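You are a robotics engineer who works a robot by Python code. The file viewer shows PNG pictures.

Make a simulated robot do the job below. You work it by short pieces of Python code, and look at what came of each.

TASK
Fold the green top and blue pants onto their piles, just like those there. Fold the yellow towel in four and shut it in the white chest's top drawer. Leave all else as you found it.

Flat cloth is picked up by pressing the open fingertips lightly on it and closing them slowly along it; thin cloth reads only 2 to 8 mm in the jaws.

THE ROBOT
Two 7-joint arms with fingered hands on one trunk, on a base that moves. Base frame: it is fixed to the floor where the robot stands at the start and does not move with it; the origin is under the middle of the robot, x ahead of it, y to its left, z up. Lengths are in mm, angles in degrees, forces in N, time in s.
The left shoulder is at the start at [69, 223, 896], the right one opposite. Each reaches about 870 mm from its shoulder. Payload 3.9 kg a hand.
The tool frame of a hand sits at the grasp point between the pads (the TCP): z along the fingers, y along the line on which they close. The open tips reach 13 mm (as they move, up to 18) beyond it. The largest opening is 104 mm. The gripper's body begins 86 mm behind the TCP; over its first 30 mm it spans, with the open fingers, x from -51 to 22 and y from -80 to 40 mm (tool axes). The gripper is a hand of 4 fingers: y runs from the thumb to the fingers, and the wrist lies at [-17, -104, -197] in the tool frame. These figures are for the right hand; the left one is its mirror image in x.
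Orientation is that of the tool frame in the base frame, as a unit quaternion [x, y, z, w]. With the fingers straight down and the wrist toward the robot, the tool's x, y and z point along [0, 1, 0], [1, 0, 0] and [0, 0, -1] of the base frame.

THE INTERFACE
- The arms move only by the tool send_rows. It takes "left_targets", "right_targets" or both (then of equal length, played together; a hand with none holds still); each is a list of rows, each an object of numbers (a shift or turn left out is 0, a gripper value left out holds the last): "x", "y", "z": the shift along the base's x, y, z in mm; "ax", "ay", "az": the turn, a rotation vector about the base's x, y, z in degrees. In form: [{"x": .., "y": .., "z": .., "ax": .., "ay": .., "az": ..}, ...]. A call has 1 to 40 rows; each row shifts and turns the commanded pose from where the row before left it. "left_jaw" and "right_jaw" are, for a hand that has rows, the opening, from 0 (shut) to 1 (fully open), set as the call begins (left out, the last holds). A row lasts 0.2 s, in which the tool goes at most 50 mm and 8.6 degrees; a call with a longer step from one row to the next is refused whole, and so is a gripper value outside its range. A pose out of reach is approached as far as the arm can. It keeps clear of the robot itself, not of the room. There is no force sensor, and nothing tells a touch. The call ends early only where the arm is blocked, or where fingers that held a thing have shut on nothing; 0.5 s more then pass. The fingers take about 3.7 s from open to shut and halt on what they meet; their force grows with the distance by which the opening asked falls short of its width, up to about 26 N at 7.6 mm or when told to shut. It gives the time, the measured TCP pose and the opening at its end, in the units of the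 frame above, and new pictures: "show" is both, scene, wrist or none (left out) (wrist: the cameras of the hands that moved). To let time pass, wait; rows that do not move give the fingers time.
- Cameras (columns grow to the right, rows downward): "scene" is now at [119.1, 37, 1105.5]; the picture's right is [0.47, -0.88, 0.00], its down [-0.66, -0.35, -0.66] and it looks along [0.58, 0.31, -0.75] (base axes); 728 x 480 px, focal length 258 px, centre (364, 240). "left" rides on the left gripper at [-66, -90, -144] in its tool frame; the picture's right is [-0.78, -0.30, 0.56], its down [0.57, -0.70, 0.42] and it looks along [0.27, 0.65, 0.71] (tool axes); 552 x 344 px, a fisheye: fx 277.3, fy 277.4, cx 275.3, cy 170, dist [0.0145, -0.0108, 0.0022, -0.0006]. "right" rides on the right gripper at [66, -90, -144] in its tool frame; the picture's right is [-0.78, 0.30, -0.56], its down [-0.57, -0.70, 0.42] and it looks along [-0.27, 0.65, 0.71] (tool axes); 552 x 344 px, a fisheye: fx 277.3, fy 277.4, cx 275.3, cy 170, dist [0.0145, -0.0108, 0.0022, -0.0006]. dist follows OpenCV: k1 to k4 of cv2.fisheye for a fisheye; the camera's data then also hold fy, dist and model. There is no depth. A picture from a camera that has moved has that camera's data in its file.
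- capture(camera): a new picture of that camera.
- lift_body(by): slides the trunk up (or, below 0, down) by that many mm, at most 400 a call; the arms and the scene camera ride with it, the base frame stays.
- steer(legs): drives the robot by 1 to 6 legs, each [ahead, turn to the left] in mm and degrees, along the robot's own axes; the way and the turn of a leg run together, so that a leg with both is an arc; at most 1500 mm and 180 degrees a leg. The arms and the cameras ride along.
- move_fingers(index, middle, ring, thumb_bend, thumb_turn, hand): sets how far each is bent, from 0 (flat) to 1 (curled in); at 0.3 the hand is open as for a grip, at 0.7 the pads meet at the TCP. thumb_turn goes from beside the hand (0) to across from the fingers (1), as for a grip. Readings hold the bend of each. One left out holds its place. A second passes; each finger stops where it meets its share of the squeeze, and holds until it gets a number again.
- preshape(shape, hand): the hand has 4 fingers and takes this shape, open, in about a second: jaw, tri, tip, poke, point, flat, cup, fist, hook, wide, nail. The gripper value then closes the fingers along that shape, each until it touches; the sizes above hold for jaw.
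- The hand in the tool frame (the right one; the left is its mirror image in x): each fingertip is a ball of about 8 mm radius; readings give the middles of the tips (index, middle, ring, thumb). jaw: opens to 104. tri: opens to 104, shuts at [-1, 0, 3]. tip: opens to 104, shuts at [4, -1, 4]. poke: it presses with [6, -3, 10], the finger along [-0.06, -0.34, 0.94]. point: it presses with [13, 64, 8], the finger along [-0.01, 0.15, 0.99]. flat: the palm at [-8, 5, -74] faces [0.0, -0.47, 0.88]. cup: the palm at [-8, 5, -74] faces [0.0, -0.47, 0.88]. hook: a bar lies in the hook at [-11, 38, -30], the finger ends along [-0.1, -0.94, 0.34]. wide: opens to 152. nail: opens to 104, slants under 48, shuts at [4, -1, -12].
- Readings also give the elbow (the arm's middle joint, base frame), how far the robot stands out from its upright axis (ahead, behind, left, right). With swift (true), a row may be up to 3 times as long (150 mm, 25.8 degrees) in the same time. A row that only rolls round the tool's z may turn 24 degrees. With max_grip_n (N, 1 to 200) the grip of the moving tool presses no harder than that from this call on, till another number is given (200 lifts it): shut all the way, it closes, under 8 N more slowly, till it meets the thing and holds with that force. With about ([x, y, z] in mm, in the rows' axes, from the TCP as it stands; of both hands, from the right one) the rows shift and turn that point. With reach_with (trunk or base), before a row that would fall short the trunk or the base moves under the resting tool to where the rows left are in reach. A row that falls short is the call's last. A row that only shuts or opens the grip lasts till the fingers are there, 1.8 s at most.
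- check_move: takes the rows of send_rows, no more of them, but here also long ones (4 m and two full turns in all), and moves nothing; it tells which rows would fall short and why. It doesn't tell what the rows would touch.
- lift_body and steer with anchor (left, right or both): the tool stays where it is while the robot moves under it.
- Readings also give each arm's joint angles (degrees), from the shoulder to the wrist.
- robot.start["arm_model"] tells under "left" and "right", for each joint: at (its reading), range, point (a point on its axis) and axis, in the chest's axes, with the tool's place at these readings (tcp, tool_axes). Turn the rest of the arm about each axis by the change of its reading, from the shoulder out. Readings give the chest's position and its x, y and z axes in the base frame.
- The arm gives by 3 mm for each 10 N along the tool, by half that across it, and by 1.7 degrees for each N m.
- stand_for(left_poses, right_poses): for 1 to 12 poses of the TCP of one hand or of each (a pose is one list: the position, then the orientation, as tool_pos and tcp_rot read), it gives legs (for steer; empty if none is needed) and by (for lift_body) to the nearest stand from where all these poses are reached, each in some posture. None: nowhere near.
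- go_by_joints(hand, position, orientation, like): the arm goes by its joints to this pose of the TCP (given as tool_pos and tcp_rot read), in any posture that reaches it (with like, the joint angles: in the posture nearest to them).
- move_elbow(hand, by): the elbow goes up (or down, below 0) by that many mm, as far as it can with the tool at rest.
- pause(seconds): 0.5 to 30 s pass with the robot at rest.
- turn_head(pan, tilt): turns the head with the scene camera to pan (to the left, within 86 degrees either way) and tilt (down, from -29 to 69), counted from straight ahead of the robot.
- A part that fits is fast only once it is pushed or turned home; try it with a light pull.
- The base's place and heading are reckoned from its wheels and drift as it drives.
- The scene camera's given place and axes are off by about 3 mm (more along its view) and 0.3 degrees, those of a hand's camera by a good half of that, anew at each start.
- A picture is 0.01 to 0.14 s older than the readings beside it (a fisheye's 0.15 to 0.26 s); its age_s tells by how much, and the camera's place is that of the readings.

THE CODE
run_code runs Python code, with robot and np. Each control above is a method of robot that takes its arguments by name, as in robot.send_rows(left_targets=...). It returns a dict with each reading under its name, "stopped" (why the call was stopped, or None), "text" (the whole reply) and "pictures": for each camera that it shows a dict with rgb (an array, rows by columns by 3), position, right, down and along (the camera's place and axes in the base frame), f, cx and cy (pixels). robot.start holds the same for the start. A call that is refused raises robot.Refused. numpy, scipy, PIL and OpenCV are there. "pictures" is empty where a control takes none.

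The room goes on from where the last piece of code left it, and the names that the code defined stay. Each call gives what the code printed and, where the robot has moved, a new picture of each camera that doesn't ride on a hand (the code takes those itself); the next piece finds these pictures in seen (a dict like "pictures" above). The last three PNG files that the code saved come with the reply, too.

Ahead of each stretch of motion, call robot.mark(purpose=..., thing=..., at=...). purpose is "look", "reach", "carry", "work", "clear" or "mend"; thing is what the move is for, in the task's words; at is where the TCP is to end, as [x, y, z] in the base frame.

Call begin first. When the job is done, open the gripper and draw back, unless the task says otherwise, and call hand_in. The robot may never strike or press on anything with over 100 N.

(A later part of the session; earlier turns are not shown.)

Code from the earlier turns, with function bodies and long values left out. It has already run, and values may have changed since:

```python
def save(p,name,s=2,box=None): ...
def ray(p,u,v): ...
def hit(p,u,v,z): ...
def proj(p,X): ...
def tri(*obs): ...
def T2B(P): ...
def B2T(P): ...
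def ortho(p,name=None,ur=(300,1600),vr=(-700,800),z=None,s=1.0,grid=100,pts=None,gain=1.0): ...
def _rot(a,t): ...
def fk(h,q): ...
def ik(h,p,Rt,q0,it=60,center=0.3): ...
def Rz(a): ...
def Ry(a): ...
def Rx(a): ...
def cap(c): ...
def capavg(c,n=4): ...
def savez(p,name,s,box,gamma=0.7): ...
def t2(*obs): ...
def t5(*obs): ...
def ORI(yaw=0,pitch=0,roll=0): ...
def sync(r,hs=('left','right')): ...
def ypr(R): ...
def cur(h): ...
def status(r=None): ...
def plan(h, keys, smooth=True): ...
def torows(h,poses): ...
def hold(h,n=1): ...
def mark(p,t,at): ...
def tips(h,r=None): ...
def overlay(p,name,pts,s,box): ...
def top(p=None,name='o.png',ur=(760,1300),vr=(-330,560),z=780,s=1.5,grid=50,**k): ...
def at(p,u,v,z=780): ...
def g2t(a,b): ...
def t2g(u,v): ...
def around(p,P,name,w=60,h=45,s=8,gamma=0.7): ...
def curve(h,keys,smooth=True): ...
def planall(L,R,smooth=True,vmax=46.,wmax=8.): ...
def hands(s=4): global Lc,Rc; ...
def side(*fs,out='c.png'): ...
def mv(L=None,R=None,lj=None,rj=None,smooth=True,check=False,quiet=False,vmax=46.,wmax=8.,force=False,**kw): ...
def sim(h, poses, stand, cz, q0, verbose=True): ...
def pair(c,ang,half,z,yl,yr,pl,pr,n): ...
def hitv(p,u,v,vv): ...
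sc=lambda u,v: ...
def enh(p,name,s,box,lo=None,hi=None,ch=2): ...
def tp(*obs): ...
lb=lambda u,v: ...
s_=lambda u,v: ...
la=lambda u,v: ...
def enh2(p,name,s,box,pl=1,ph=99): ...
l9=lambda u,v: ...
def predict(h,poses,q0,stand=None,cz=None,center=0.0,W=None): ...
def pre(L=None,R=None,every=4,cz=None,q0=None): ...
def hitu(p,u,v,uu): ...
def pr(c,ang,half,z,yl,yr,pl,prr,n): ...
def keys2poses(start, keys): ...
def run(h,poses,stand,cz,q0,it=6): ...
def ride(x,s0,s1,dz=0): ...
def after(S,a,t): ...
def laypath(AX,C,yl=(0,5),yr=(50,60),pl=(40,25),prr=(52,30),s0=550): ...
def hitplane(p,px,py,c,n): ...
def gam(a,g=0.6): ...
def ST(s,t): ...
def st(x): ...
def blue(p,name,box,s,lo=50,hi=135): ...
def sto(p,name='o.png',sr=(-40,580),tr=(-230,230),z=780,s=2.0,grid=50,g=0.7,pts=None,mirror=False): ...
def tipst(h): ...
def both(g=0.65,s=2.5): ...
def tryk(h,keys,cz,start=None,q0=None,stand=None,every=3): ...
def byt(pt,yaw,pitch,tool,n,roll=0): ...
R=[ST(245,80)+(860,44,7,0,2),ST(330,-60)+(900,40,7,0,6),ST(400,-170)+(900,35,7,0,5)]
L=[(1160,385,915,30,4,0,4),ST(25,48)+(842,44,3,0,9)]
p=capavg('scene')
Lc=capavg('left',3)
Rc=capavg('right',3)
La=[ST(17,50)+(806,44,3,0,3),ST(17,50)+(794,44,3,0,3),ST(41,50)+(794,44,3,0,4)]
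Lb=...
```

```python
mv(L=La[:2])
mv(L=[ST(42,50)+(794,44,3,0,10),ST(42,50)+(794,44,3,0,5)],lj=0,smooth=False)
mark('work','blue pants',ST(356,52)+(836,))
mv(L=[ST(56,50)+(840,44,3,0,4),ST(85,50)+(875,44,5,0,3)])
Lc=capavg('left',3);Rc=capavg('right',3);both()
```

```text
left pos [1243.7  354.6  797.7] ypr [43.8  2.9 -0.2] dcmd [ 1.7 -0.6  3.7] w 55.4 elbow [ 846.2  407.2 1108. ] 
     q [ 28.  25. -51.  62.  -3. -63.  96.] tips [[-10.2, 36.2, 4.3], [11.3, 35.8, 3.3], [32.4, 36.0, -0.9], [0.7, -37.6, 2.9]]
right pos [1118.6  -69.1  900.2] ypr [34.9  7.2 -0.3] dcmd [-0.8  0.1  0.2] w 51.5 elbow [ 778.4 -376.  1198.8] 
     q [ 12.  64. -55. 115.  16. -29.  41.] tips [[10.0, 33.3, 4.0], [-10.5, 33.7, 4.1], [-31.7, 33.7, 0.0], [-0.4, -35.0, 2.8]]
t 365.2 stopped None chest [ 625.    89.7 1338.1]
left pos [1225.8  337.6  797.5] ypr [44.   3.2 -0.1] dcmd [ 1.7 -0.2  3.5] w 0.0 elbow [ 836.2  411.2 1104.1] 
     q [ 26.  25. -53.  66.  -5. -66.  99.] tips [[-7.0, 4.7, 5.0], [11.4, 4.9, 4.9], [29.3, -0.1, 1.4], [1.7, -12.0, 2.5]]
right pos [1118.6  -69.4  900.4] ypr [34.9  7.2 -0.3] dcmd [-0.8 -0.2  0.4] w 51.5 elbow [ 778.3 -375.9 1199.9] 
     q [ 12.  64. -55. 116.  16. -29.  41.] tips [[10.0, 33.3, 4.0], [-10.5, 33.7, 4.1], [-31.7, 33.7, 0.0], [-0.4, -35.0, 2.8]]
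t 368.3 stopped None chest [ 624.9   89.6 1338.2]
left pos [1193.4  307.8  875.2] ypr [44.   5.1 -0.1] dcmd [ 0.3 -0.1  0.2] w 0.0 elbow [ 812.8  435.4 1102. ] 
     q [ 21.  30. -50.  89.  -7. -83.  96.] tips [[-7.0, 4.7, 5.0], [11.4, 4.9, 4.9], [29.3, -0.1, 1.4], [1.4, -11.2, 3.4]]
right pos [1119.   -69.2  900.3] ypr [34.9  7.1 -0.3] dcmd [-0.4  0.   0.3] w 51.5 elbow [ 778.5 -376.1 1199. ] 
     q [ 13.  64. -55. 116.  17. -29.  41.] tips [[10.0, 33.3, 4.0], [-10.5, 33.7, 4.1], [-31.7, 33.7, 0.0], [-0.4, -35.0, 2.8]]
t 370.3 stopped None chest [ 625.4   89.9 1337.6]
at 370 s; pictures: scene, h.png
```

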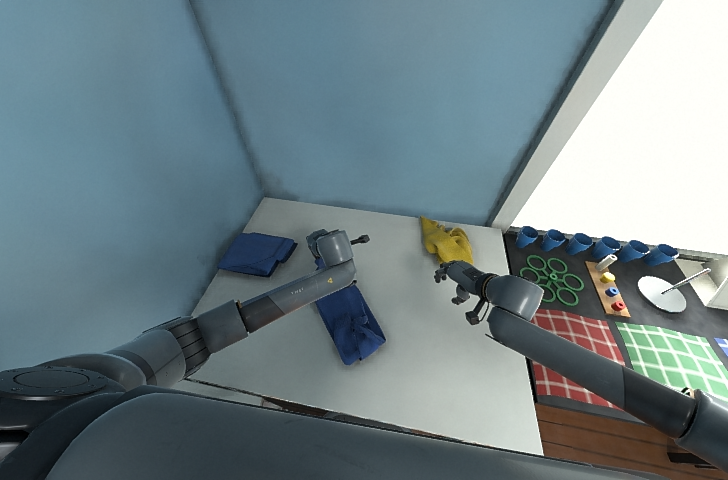

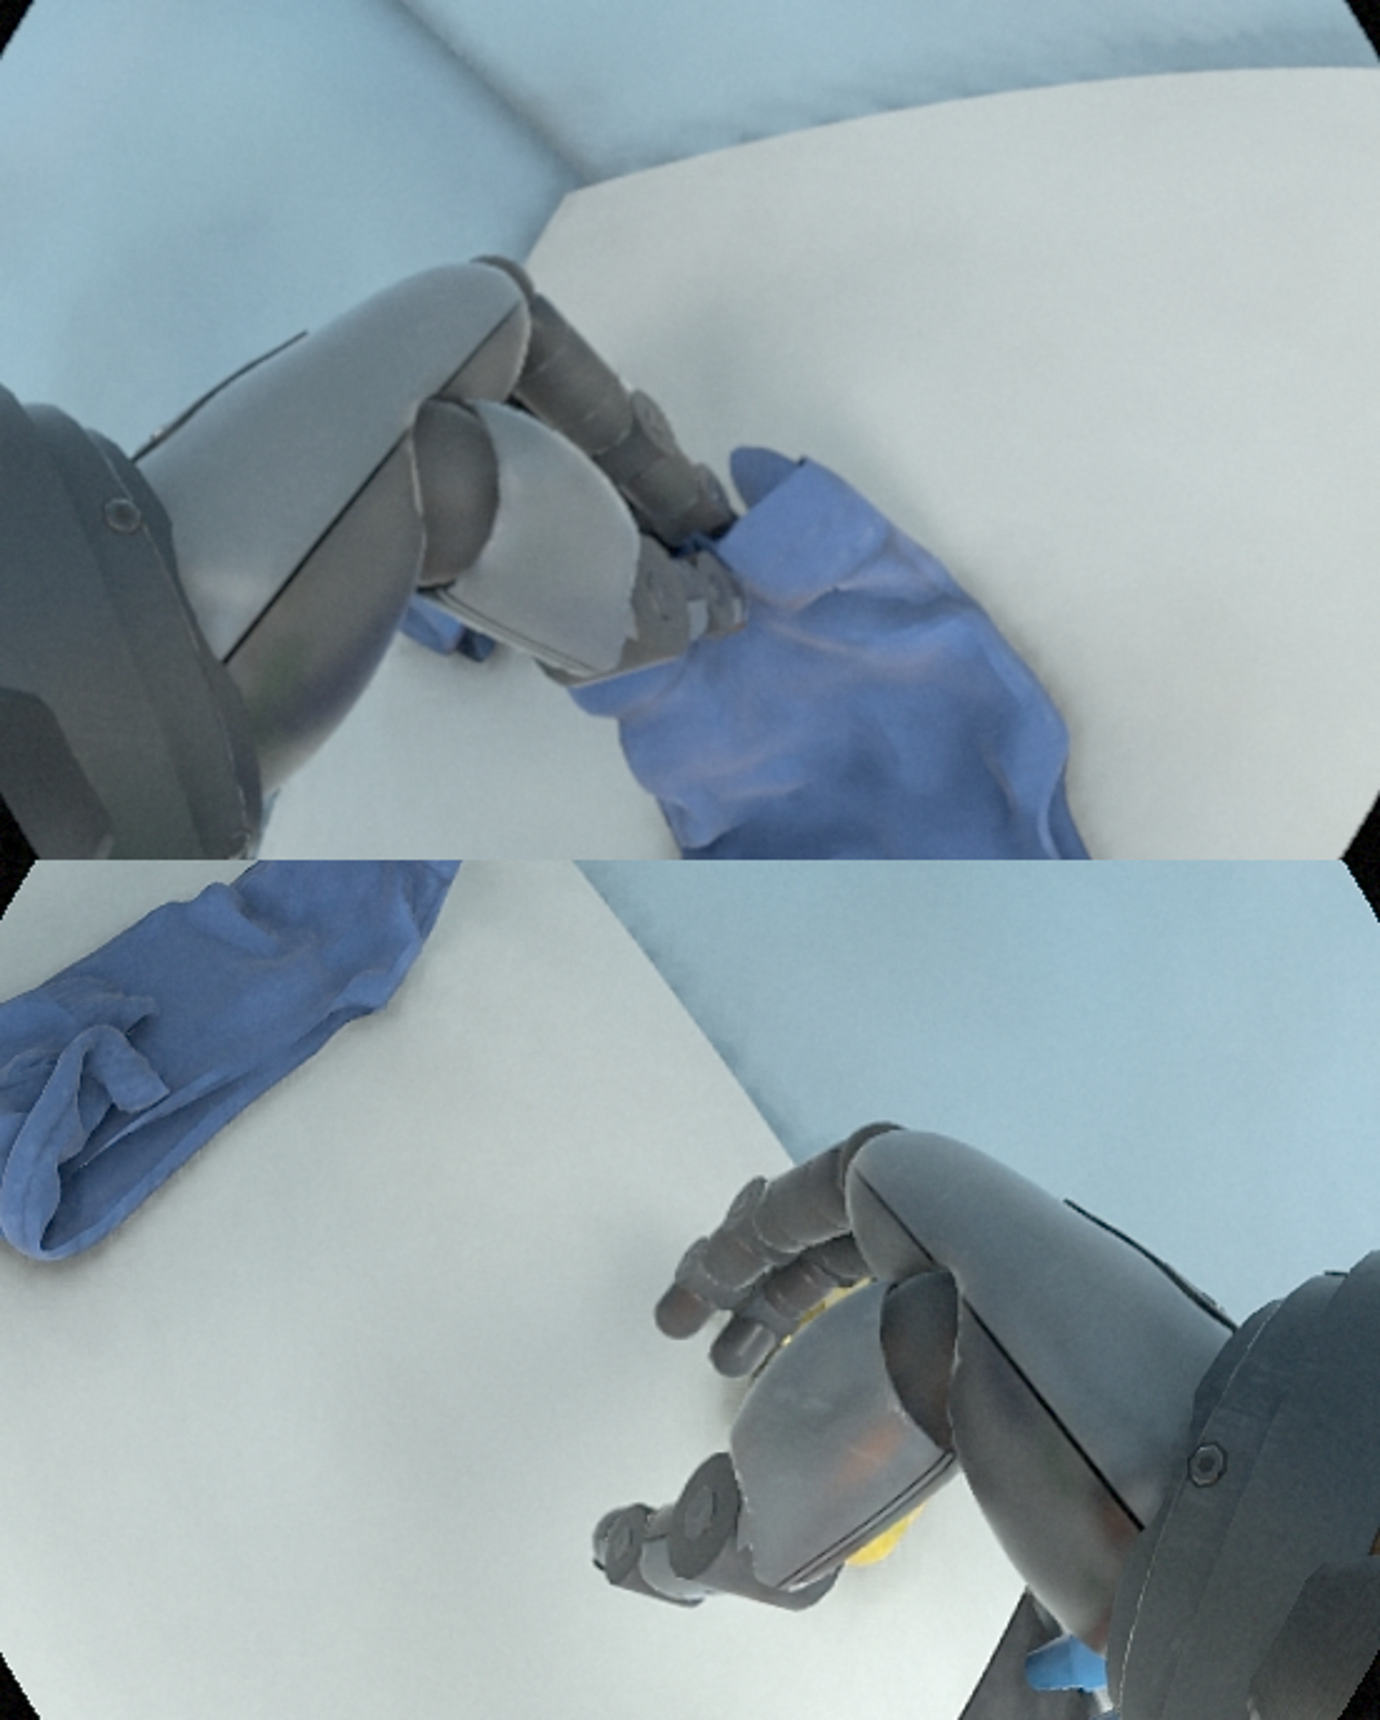

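```python
Lb=[ST(125,50)+(910,44,7,0,3),ST(178,51)+(934,44,10,0,3),ST(230,52)+(940,44,14,0,3),ST(288,52)+(920,44,19,0,3),ST(332,52)+(878,44,24,0,3),ST(356,52)+(840,44,28,0,4)]
mv(L=Lb)
p=capavg('scene');sto(p,'o.png',sr=(150,500),tr=(-100,260),z=800,s=3);Lc=capavg('left',3);Rc=capavg('right',3);both()
```

```text
left pos [997.4 120.9 840.1] ypr [44.1 27.9 -0.1] dcmd [ 0.6 -0.2  0.1] w 0.0 elbow [ 720.7  310.8 1049.1] 
     q [   5.    5.  -75.   75.  -51. -105.  119.] tips [[-7.0, 4.7, 5.0], [11.8, 5.5, 4.2], [29.3, -0.1, 1.4], [1.4, -11.2, 3.4]]
right pos [1119.1  -69.2  900. ] ypr [34.9  7.1 -0.3] dcmd [-0.3 -0.   0. ] w 51.5 elbow [ 778.5 -376.  1199.8] 
     q [ 12.  64. -55. 115.  16. -29.  41.] tips [[10.0, 33.3, 4.0], [-10.5, 33.7, 4.1], [-31.7, 33.7, 0.0], [-0.4, -35.0, 2.8]]
t 374.6 stopped None chest [ 625.6   89.7 1338.4]
at 375 s; pictures: scene, o.png, h.png
```

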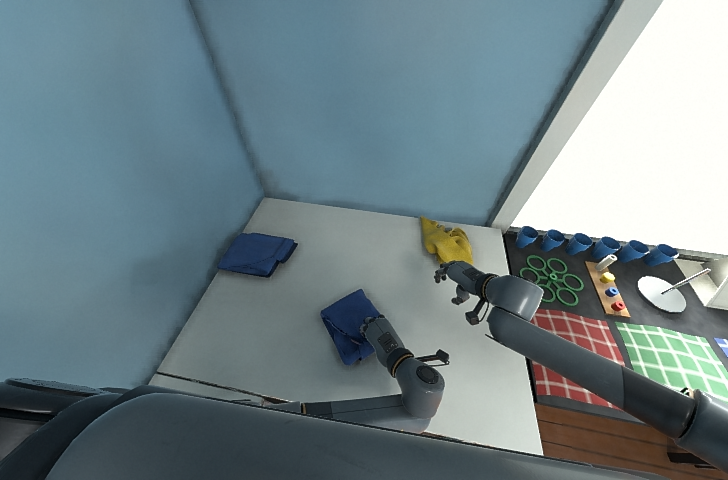

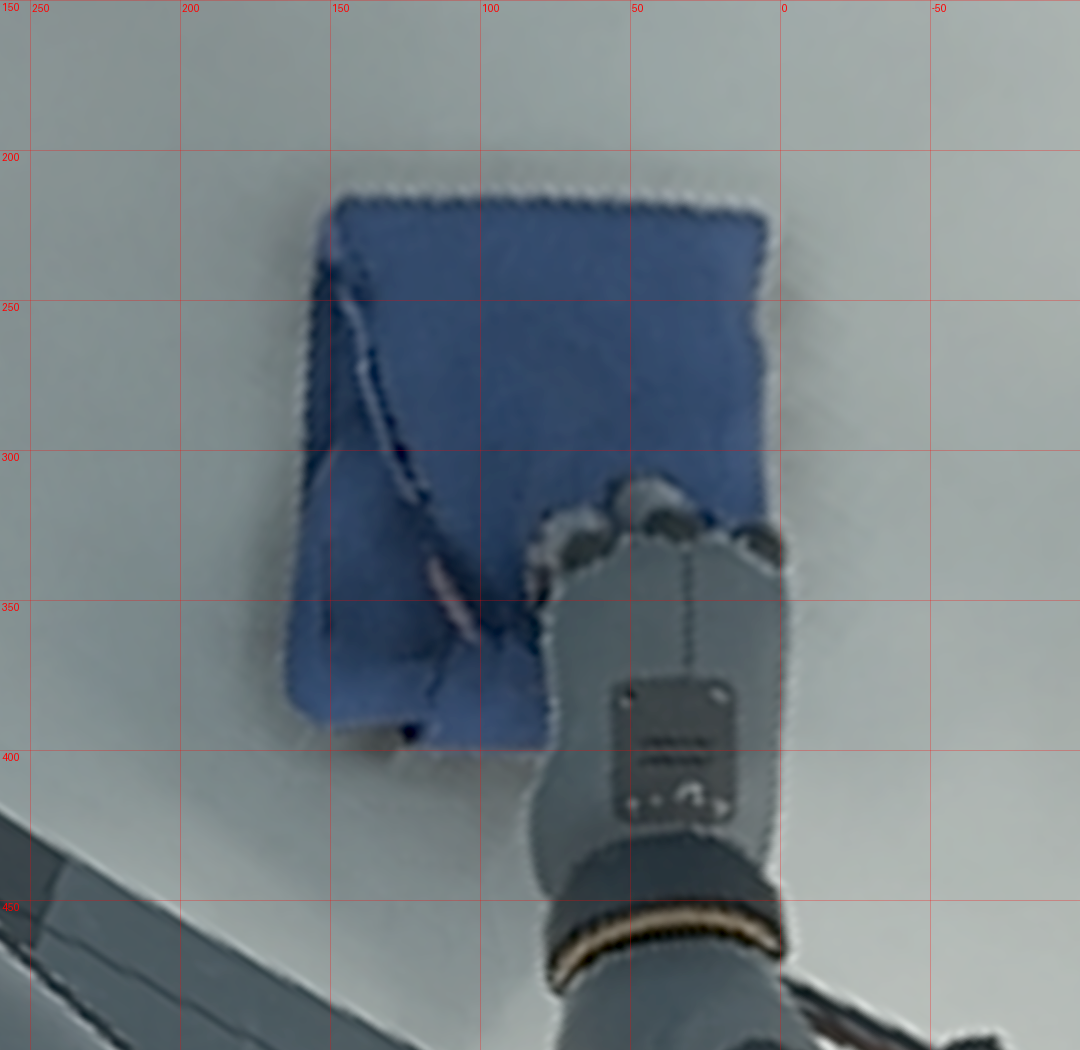

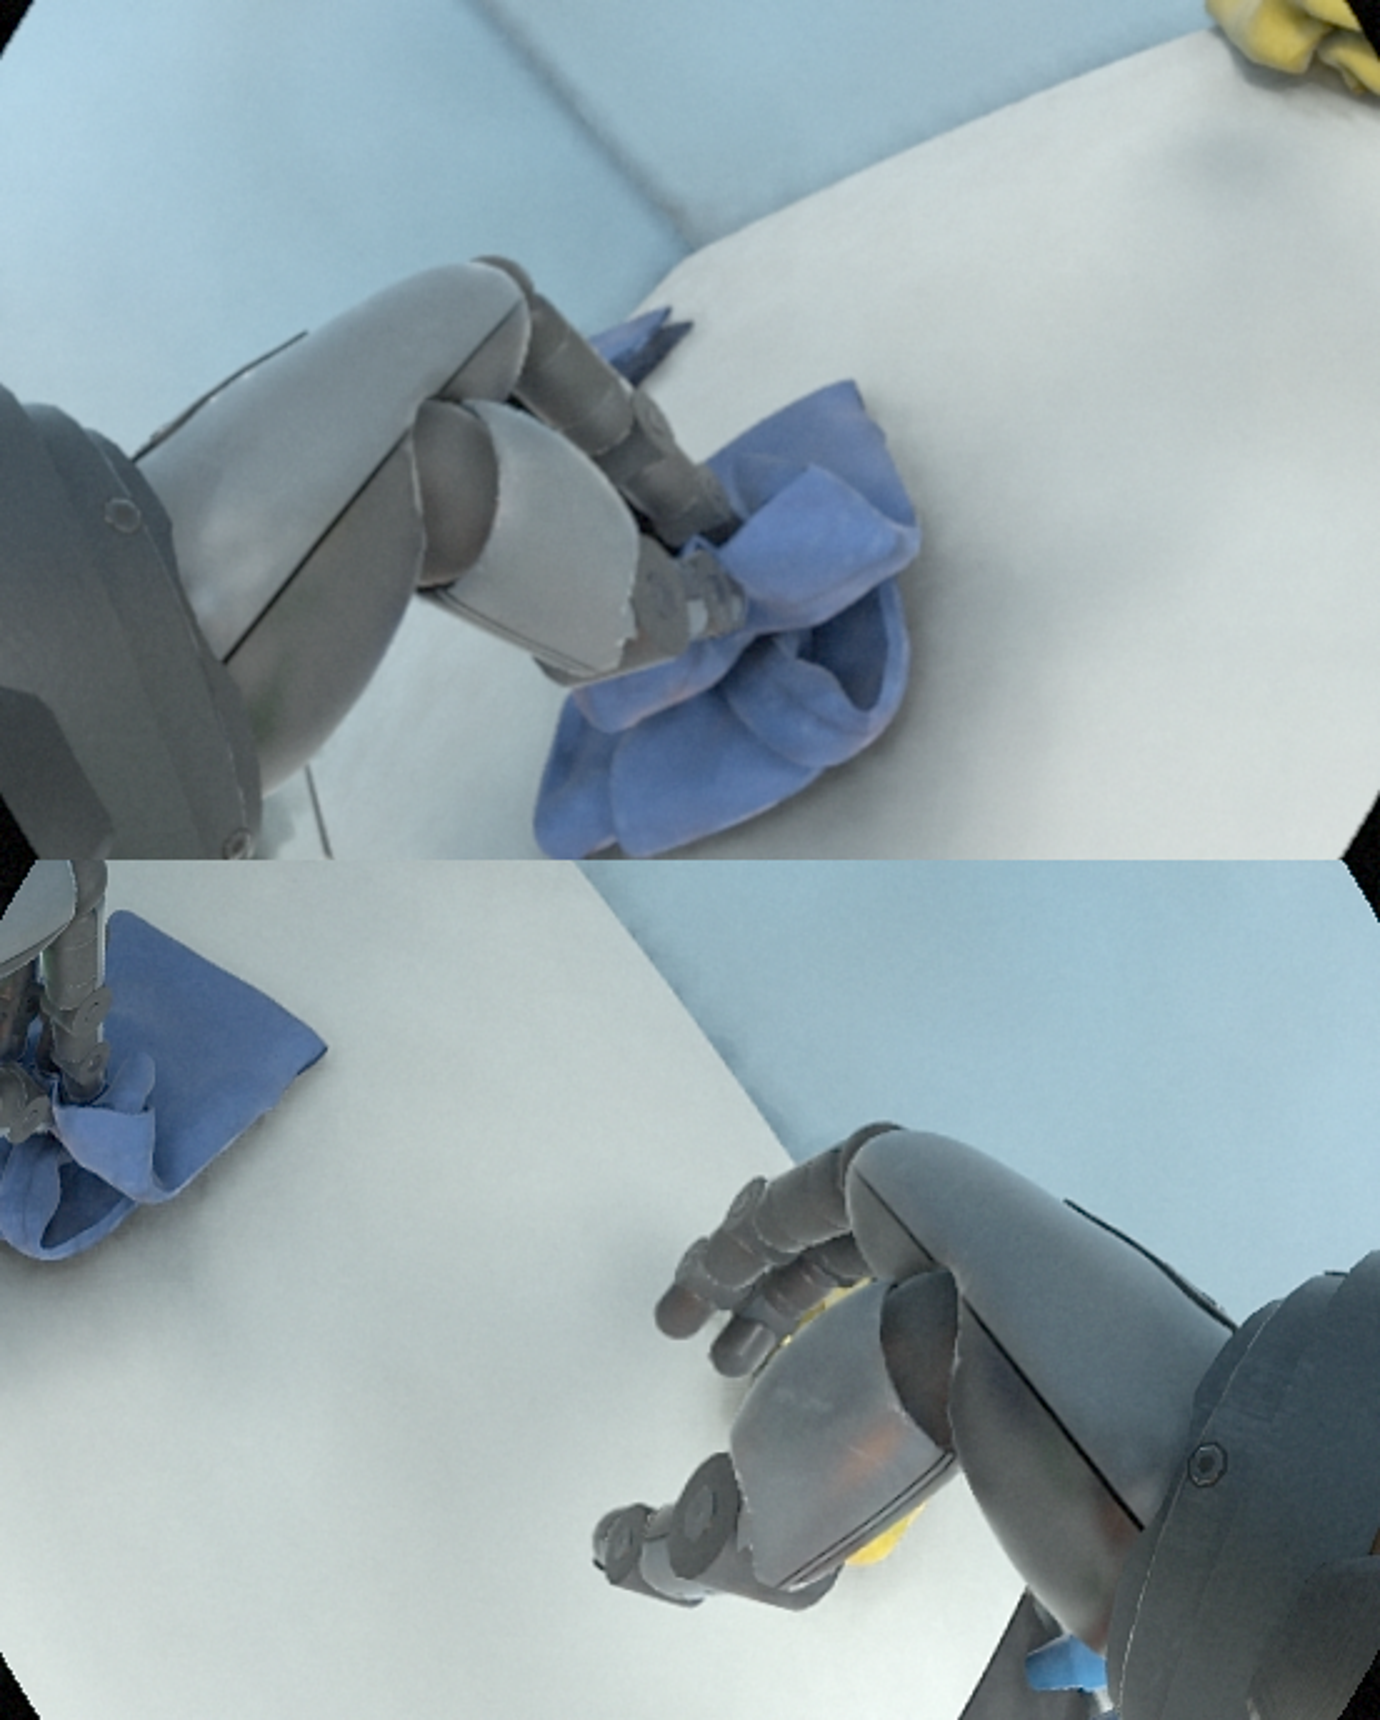

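```python
mv(L=[ST(365,51)+(829,44,30,0,3)],quiet=True)
mark('work','blue pants',ST(470,50)+(818,))
L=[ST(366,50)+(829,44,20,0,4),ST(366,48)+(827,44,6,0,5),ST(400,46)+(823,44,0,0,4),ST(440,46)+(820,44,0,0,4),ST(478,46)+(814,44,0,0,4),ST(480,55)+(860,40,0,0,3),ST(400,190)+(915,25,3,0,7)]
print(mv(L=L,check=True))
mv(L=L,lj=0.5)
p=capavg('scene');sto(p,'o.png',sr=(150,500),tr=(-100,260),z=800,s=3);Lc=capavg('left',3);Rc=capavg('right',3);both()
```

```text
rows 31 | every row is in reach
True
left pos [870.7 189.4 914.8] ypr [25.1  2.8 -0.2] dcmd [ 1.4 -0.4 -0.2] w 52.0 elbow [ 615.6  469.8 1102. ] 
     q [-14.  39. -76. 130. -44. -94.  97.] tips [[-8.8, 33.6, 3.8], [11.4, 34.4, 4.1], [32.9, 33.9, -0.4], [-0.6, -34.9, 2.5]]
right pos [1119.   -69.8  900. ] ypr [34.9  7.1 -0.3] dcmd [-0.4 -0.6  0. ] w 51.5 elbow [ 778.5 -376.  1199.8] 
     q [ 12.  64. -55. 115.  16. -29.  41.] tips [[10.0, 33.3, 4.0], [-10.5, 33.7, 4.1], [-31.7, 33.7, 0.0], [-0.4, -35.0, 2.8]]
t 383.0 stopped None chest [ 625.8   89.1 1338.3]
at 383 s; pictures: scene, o.png, h.png
```

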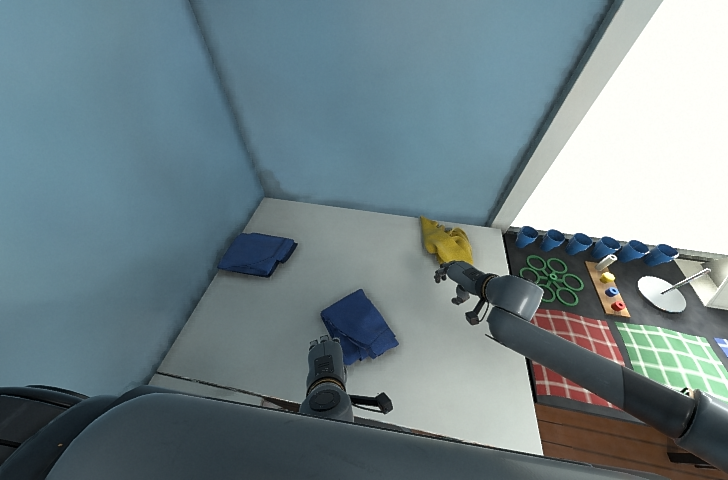

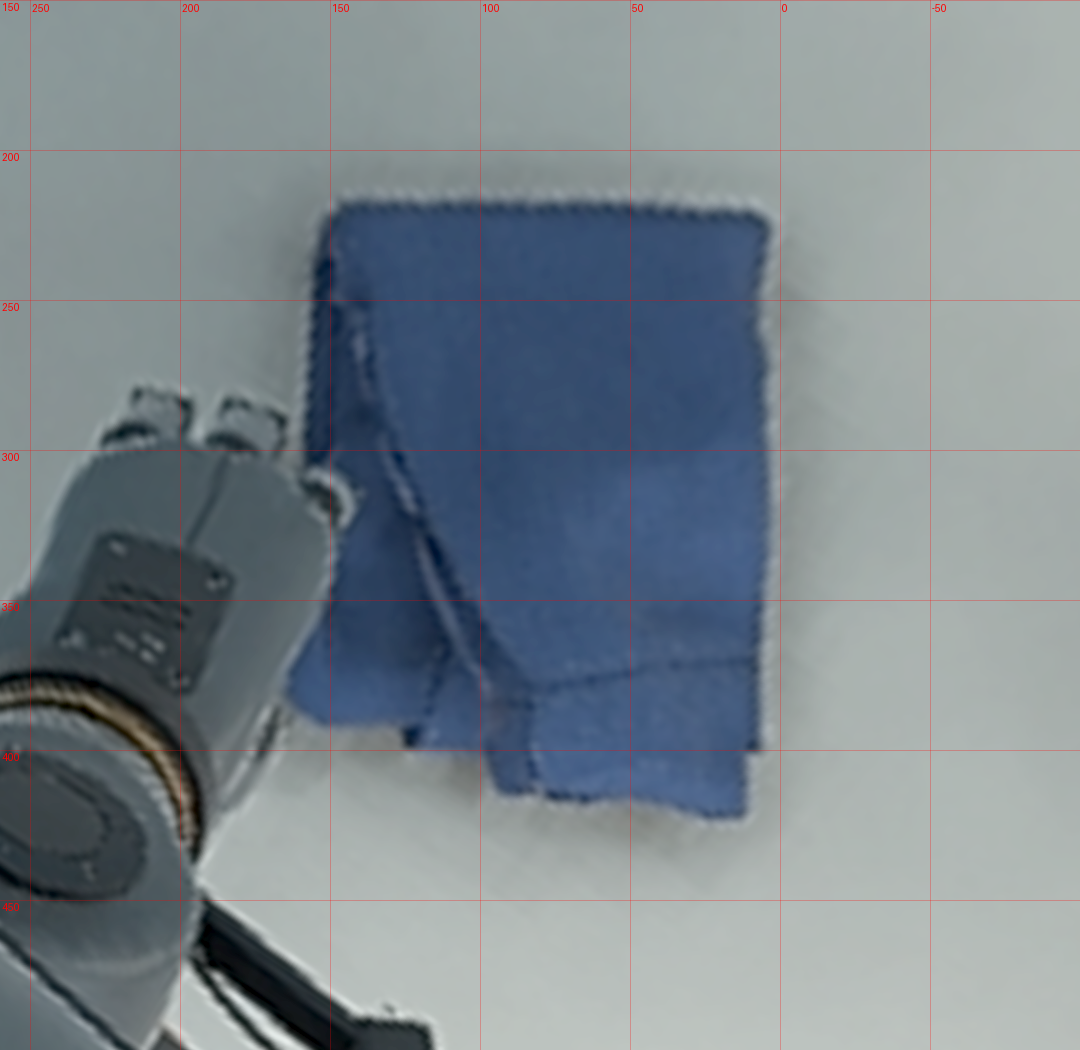

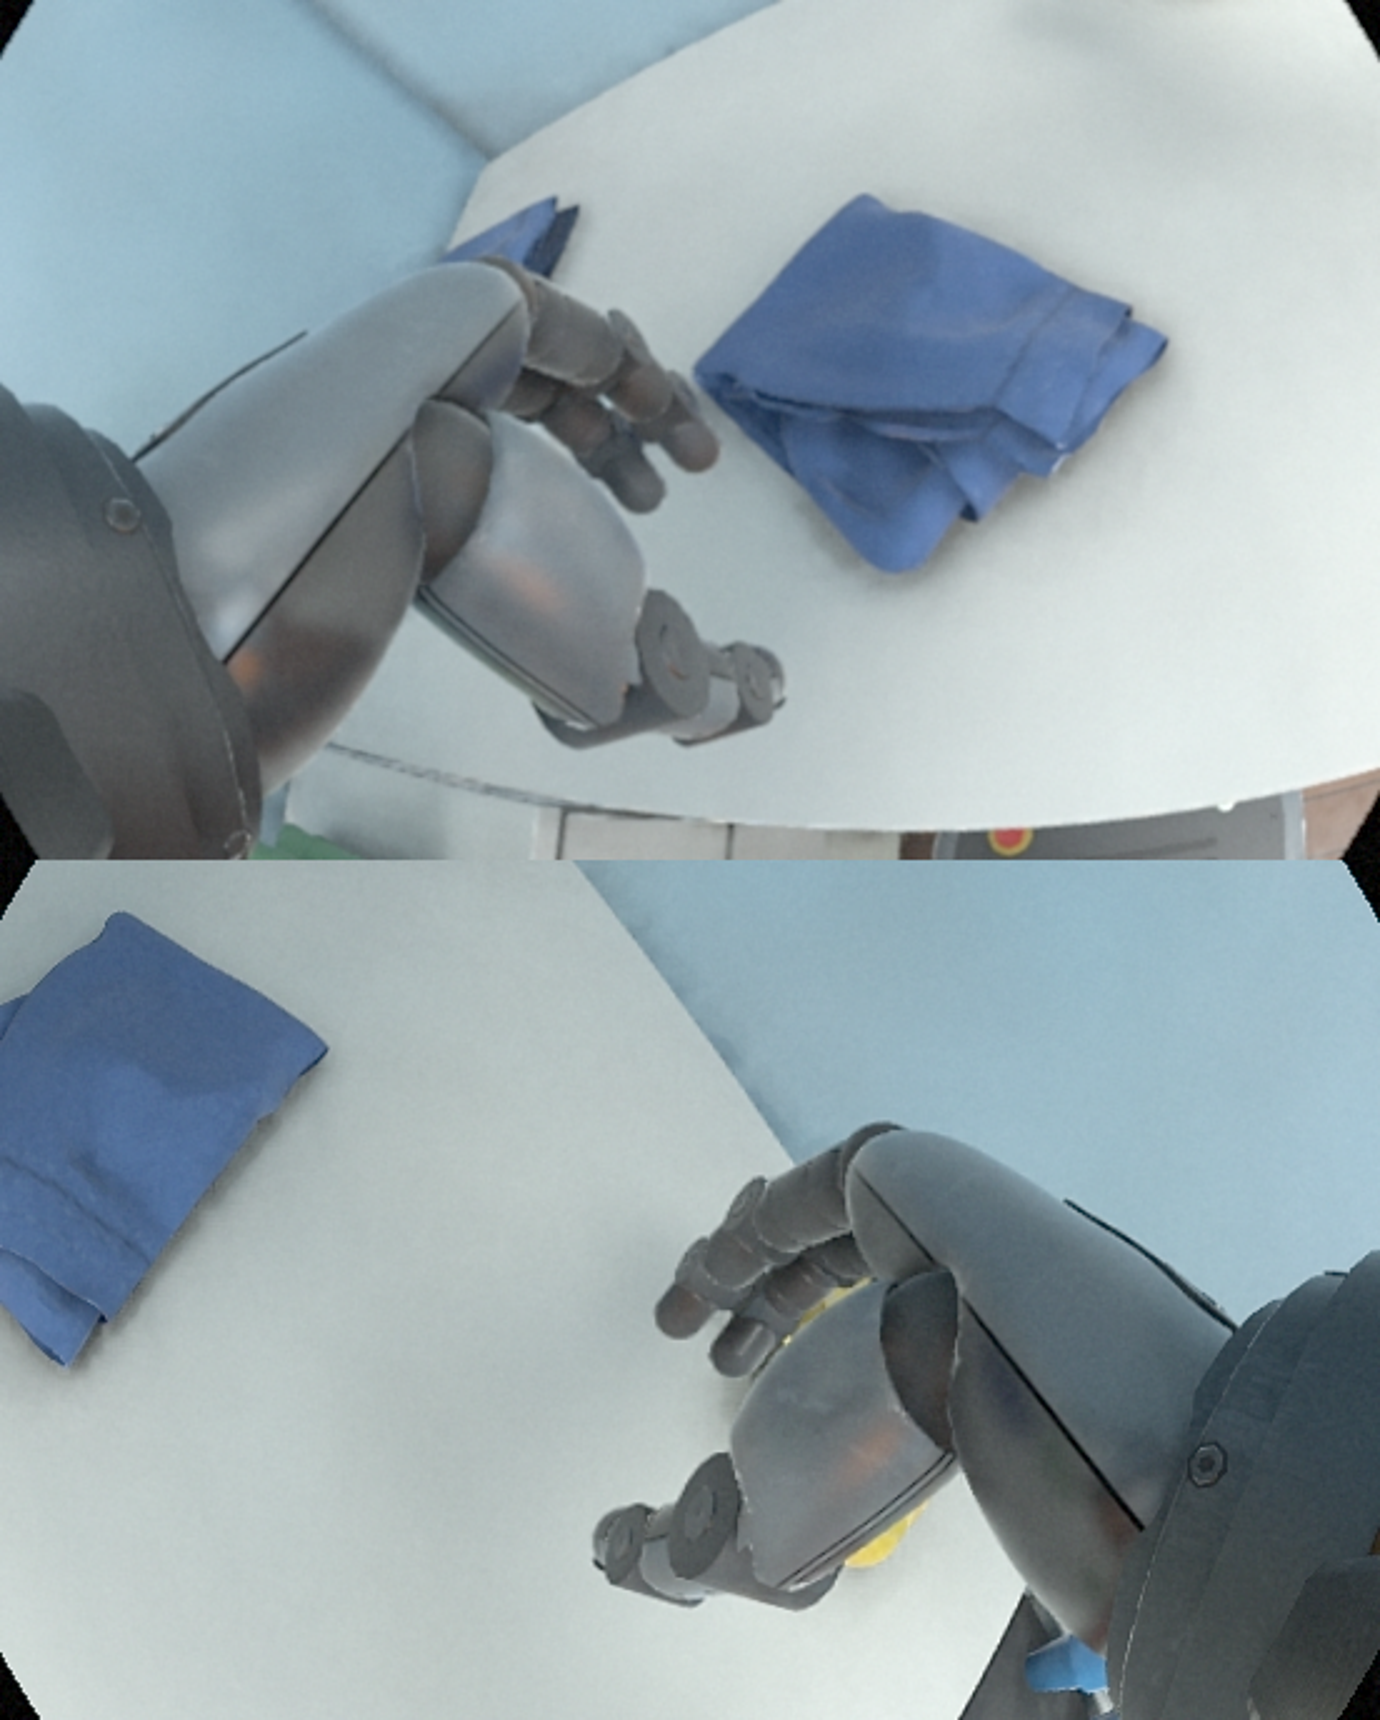

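```python
def tract(path,l,h0):
    path=np.array(path,float);from scipy.interpolate import PchipInterpolator as PI
    s=np.r_[0,np.cumsum(np.linalg.norm(np.diff(path,axis=0),axis=1))];X=PI(s,path)(np.linspace(0,s[-1],400))
    T=X[0]-l*np.array([np.cos(np.radians(h0)),np.sin(np.radians(h0))]);out=[]
    for x in X:
        d=x-T;T=x-l*d/np.linalg.norm(d);out.append((*x,*T,np.degrees(np.arctan2(d[1],d[0]))))
    return np.round(np.array(out)[[0,50,100,150,200,250,300,350,399]])
path=[ST(245,78),(1150,268),(1222,335),(1232,405),(1212,480),(1203,560),(1202,640)]
for l in (110,160):print(tract(path,l,44))
La=[ST(300,130)+(880,35,0,0,5),ST(226,78)+(835,44,-4,0,5),ST(226,78)+(797,44,-4,0,4),ST(243,78)+(797,44,-4,0,4)]
Lb=[ST(236,78)+(818,44,3,0,3),(1150,268,825,48,10,0,5),(1222,335,828,64,14,0,5),(1232,405,865,82,18,0,5),(1212,480,880,90,24,0,4),(1203,560,870,90,28,0,4),(1202,640,850,89,30,0,5)]
pre(L=La+Lb,every=5);mv(L=La+Lb,check=True)
pre(L=La+Lb,every=8,cz=1268)
```

```text
[[1059.  217.  979.  140.   44.]
 [1116.  246. 1028.  180.   37.]
 [1170.  282. 1081.  218.   35.]
 [1219.  327. 1133.  257.   39.]
 [1231.  388. 1169.  297.   56.]
 [1221.  450. 1192.  344.   75.]
 [1207.  513. 1200.  403.   86.]
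 [1203.  577. 1202.  467.   90.]
 [1202.  640. 1202.  530.   90.]]
[[1059.  217.  944.  106.   44.]
 [1116.  246.  991.  147.   38.]
 [1170.  282. 1042.  186.   37.]
 [1219.  327. 1094.  226.   39.]
 [1231.  388. 1131.  263.   51.]
 [1221.  450. 1157.  304.   66.]
 [1207.  513. 1173.  357.   78.]
 [1203.  577. 1183.  418.   83.]
 [1202.  640. 1189.  481.   85.]]
left 0 [894.  196.1 908.8] q [-13.  37. -72. 129. -40. -94.  96.] e 0 elbow [ 624.  463. 1097.]
left 5 [1005.   219.9  871.8] q [ -5.  27. -56. 114. -25. -91.  93.] e 0 elbow [ 676.  423. 1069.]
left 10 [1072.2  230.1  823.9] q [  3.  19. -49.  96. -18. -86.  95.] e 0 elbow [ 723.  390. 1060.]
left 15 [1066.1  224.2  797. ] q [  3.  18. -50.  92. -20. -82.  97.] e 0 elbow [ 719.  382. 1058.]
left 20 [1065.1  223.2  818. ] q [  2.  18. -52.  93. -28. -85.  99.] e 0 elbow [ 714.  381. 1057.]
left 25 [1150.  268.  825.] q [ 11.  16. -48.  80. -28. -82. 101.] e 0 elbow [ 767.  371. 1064.]
left 30 [1222.  335.  828.] q [ 25.  10. -40.  57. -26. -83. 109.] e 0 elbow [ 837.  341. 1087.]
left 35 [1232.  405.  865.] q [ 32.  10. -33.  48. -25. -92. 114.] e 0 elbow [ 870.  336. 1108.]
left 40 [1208.9  500.   879. ] q [ 30.  15. -29.  48. -28. -94. 116.] e 0 elbow [ 864.  367. 1108.]
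left 45 [1202.4  594.4  863.1] q [ 31.  21. -28.  37. -29. -83. 118.] e 0 elbow [ 867.  392. 1118.]
left 48 [1202.  640.  850.] q [ 35.  22. -30.  25. -28. -73. 121.] e 0 elbow [ 883.  393. 1131.]
rows 49 | every row is in reach
left 0 [894.  196.1 908.8] q [ -13.   35.  -72.  139.  -42. -103.   87.] e 0 elbow [ 624.  453. 1020.]
left 8 [1066.1  229.2  844.3] q [  0.  15. -43. 111. -22. -97.  83.] e 0 elbow [709. 372. 984.]
left 16 [1061.9  220.1  797. ] q [ -2.  13. -44. 103. -25. -90.  86.] e 0 elbow [698. 360. 981.]
left 24 [1131.7  256.9  824.1] q [  5.  12. -41.  95. -33. -89.  88.] e 0 elbow [738. 357. 985.]
left 32 [1228.   361.8  839.5] q [ 25.   8. -28.  66. -33. -93. 100.] e 0 elbow [ 838.  333. 1016.]
left 40 [1208.9  500.   879. ] q [ 27.  13. -17.  61. -40. -99. 103.] e 0 elbow [ 851.  363. 1028.]
left 48 [1202.  640.  850.] q [ 26.  22. -12.  48. -40. -82. 105.] e 0 elbow [ 848.  409. 1041.]
left 48 [1202.  640.  850.] q [ 26.  22. -12.  48. -40. -82. 105.] e 0 elbow [ 848.  409. 1041.]
at 383 s; pictures: scene
```

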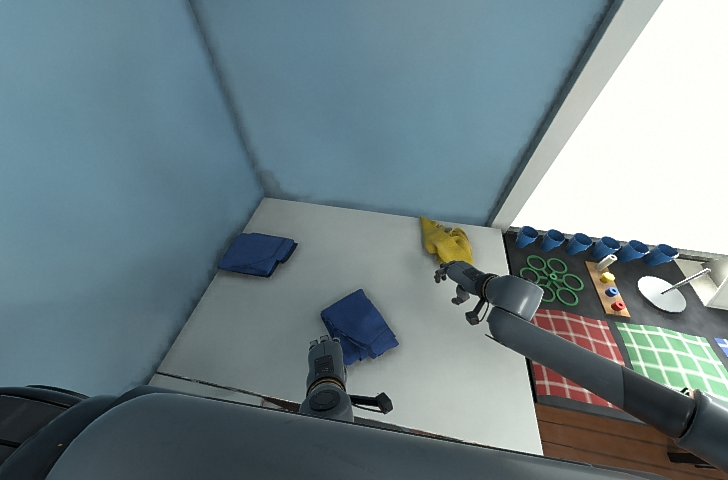

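```python
mark('reach','blue pants',ST(226,78)+(835,))
r=robot.lift_body(by=-55);sync(r)
mv(L=[ST(310,130)+(862,35,0,0,5),ST(224,78)+(838,44,-3,0,6)],lj=0.47)
Lc=capavg('left',3);Rc=capavg('right',3);both()
sto(Lc,'l.png',sr=(150,400),tr=(-40,200),s=3.5,pts=tipst('left'),z=795,grid=25)
```

```text
left pos [1073.8  231.2  837.2] ypr [43.8 -3.   0.1] dcmd [ 0.1 -0.3 -0.8] w 49.3 elbow [ 731.8  401.  1009.1] 
     q [  5.  22. -48. 108. -16. -96.  91.] tips [[-10.0, 32.5, 4.5], [11.2, 31.6, 4.0], [32.2, 31.7, -0.1], [0.3, -33.5, 3.9]]
right pos [1119.1  -69.   845. ] ypr [34.9  7.1 -0.3] dcmd [-0.1  0.2 -0.3] w 51.5 elbow [ 780.6 -376.1 1145.9] 
     q [ 13.  65. -56. 115.  16. -29.  42.] tips [[10.0, 33.3, 4.0], [-10.5, 33.7, 4.1], [-31.7, 33.7, 0.0], [-0.4, -35.0, 2.8]]
t 386.8 stopped None chest [ 626.1   89.9 1282.9]
at 387 s; pictures: scene, h.png, l.png
```

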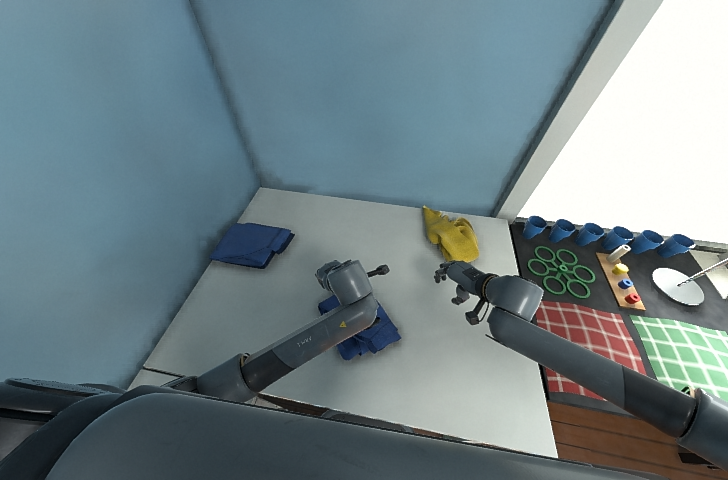

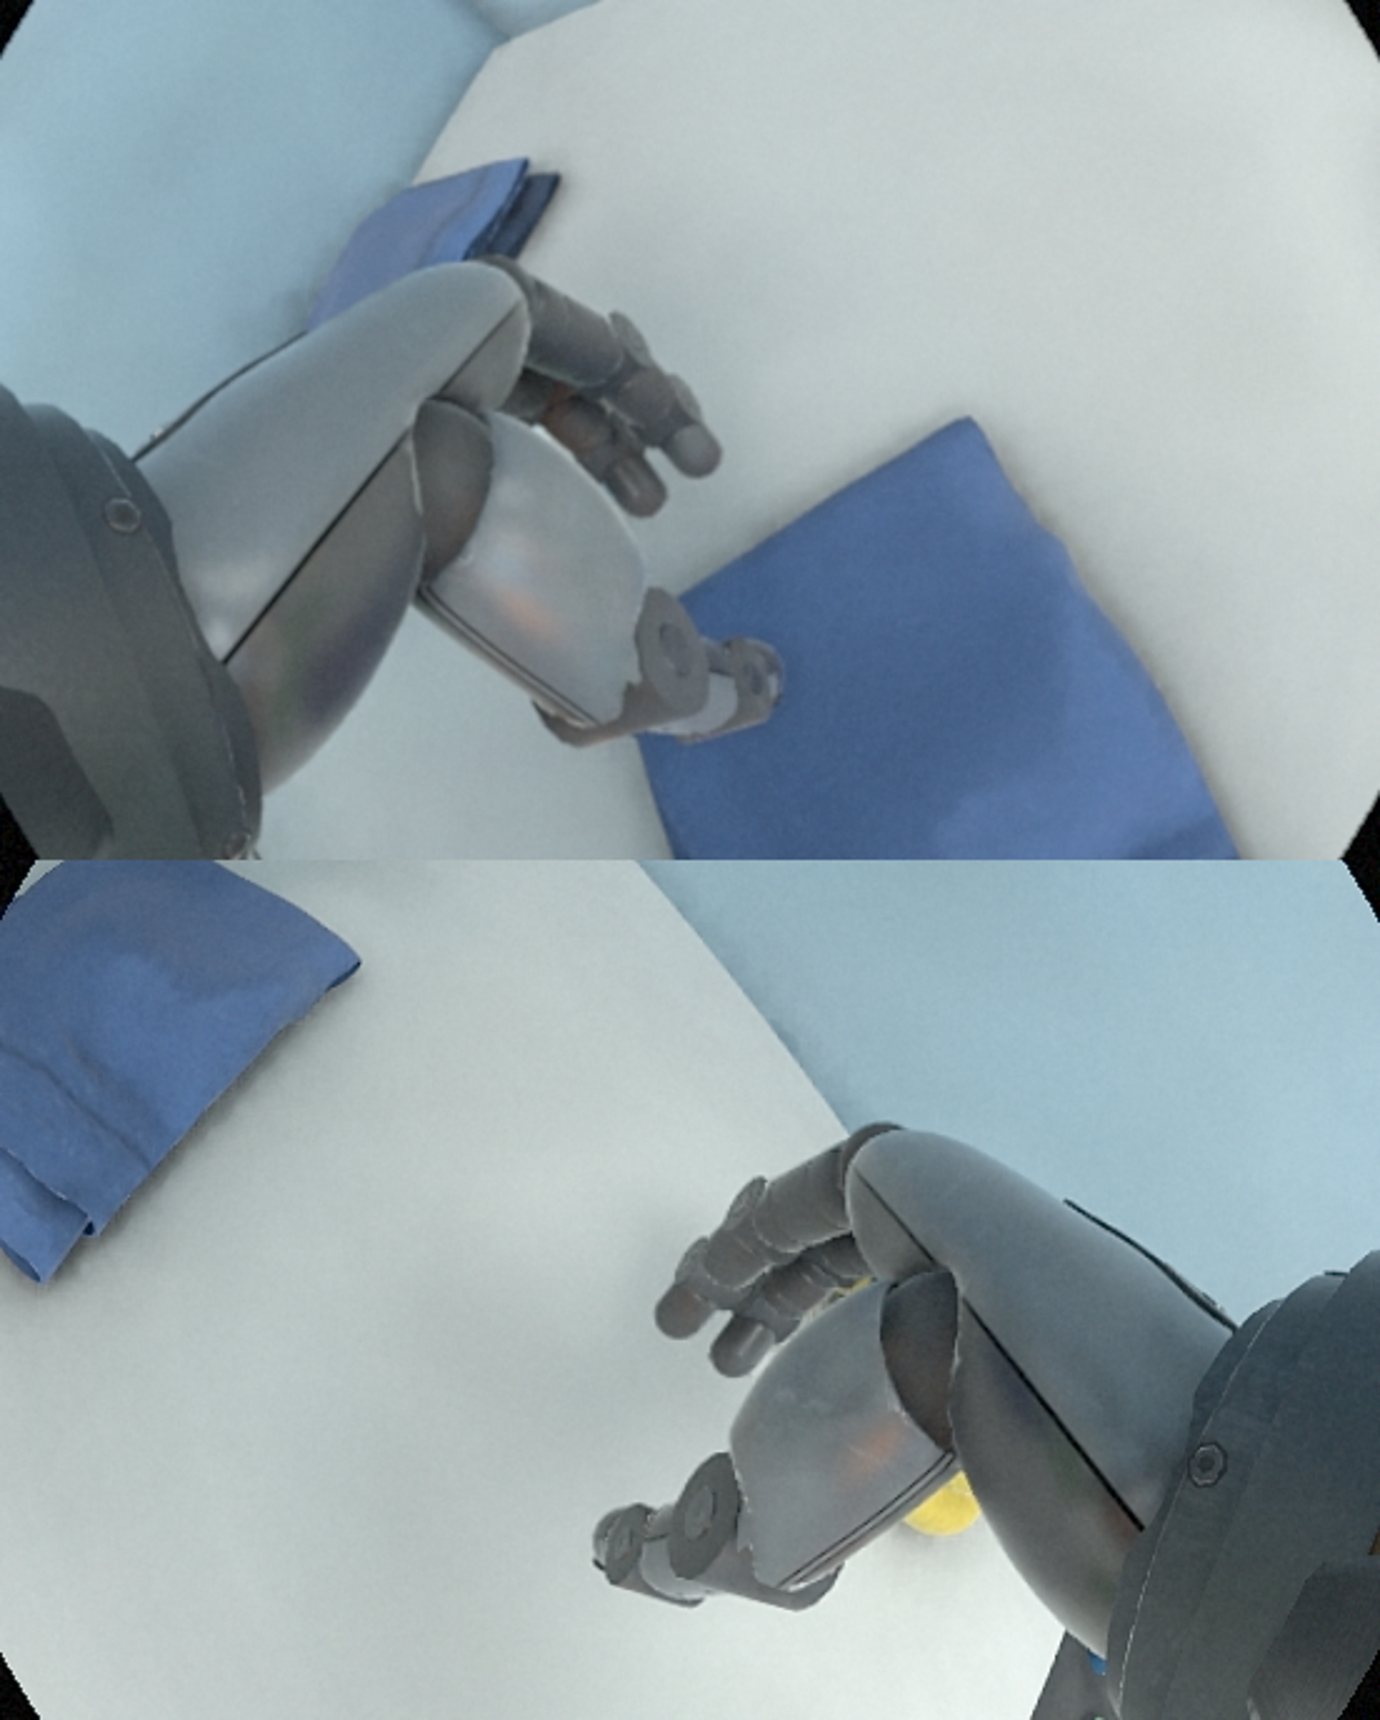

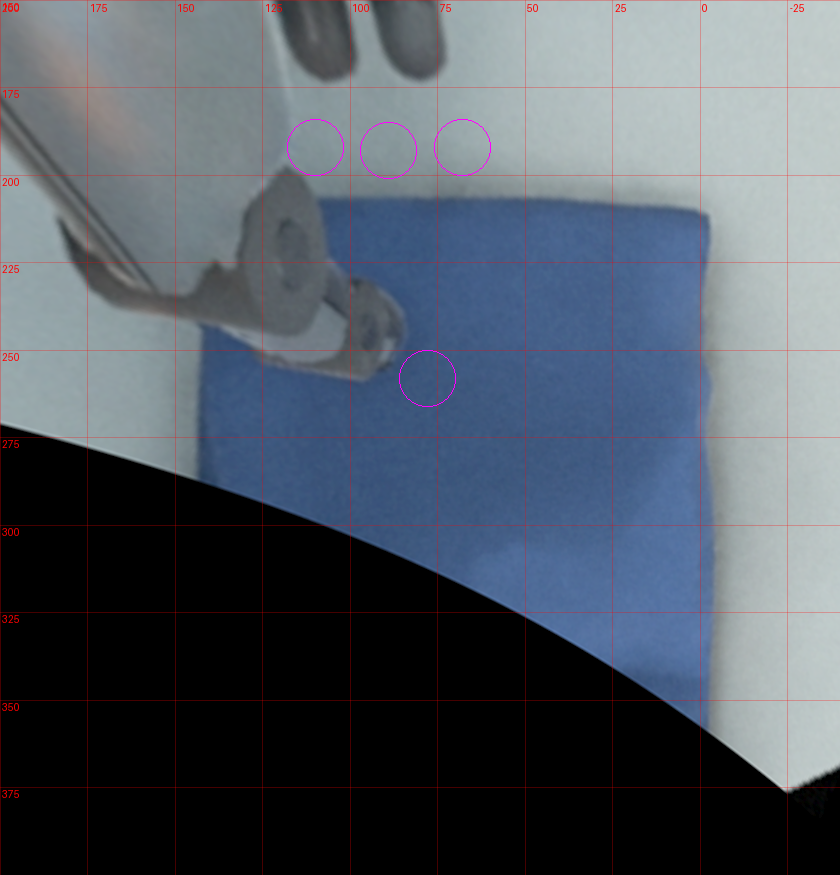

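```python
mv(L=[ST(218,69)+(808,44,-3,0,3),ST(218,69)+(793,44,-3,0,3)])
mv(L=[ST(236,69)+(793,44,-3,0,8),ST(236,69)+(793,44,-3,0,5)],lj=0,smooth=False)
mark('carry','blue pants',(1202,640,850))
mv(L=[ST(232,69)+(815,44,3,0,3),ST(205,64)+(826,44,10,0,3)])
Lc=capavg('left',3);Rc=capavg('right',3);both()
```

```text
left pos [1084.8  229.1  795. ] ypr [43.8 -2.8  0.1] dcmd [ 0.5 -0.1  2. ] w 49.7 elbow [ 739.   396.2 1008. ] 
     q [  6.  21. -50.  99. -16. -89.  94.] tips [[-10.0, 32.5, 4.5], [11.2, 31.6, 4.0], [32.2, 31.7, -0.1], [-0.1, -34.0, 1.9]]
right pos [1118.6  -69.2  845.2] ypr [34.9  7.2 -0.3] dcmd [-0.5  0.  -0.1] w 51.5 elbow [ 780.6 -376.1 1145.9] 
     q [ 13.  65. -56. 115.  16. -29.  42.] tips [[10.0, 33.3, 4.0], [-10.5, 33.7, 4.1], [-31.7, 33.7, 0.0], [-0.4, -35.0, 2.8]]
t 388.4 stopped None chest [ 625.1   89.8 1283. ]
left pos [1071.8  215.3  796.3] ypr [43.7 -2.8 -0.1] dcmd [ 0.5 -1.4  3.3] w 0.0 elbow [ 732.8  390.6 1006.1] 
     q [  5.  20. -51. 100. -18. -91.  95.] tips [[-7.2, 2.7, 4.7], [10.4, 2.9, 6.6], [28.9, 0.8, 0.3], [0.9, -15.7, 2.5]]
right pos [1118.5  -69.4  845.2] ypr [34.9  7.2 -0.3] dcmd [-0.7 -0.2 -0.1] w 51.5 elbow [ 779.9 -376.6 1146. ] 
     q [ 13.  65. -56. 115.  16. -29.  42.] tips [[10.0, 33.3, 4.0], [-10.5, 33.7, 4.1], [-31.7, 33.7, 0.0], [-0.4, -35.0, 2.8]]
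t 391.4 stopped None chest [ 625.    89.6 1283. ]
left pos [1097.6  234.7  825.1] ypr [44.  10.   0.4] dcmd [ 0.5  0.1 -0.9] w 0.0 elbow [ 748.   398.5 1010.2] 
     q [  8.  21. -55.  99. -27. -94.  99.] tips [[-7.2, 2.7, 4.7], [11.3, 4.0, 5.5], [28.9, 0.8, 0.3], [0.6, -14.9, 3.0]]
right pos [1119.1  -69.2  844.9] ypr [34.9  7.1 -0.3] dcmd [ 0.   0.  -0.4] w 51.5 elbow [ 780.8 -376.2 1145.8] 
     q [ 13.  65. -56. 116.  16. -29.  42.] tips [[10.0, 33.3, 4.0], [-10.5, 33.7, 4.1], [-31.7, 33.7, 0.0], [-0.4, -35.0, 2.8]]
t 393.1 stopped None chest [ 625.8   90.  1282.6]
at 395 s; pictures: scene, h.png
```

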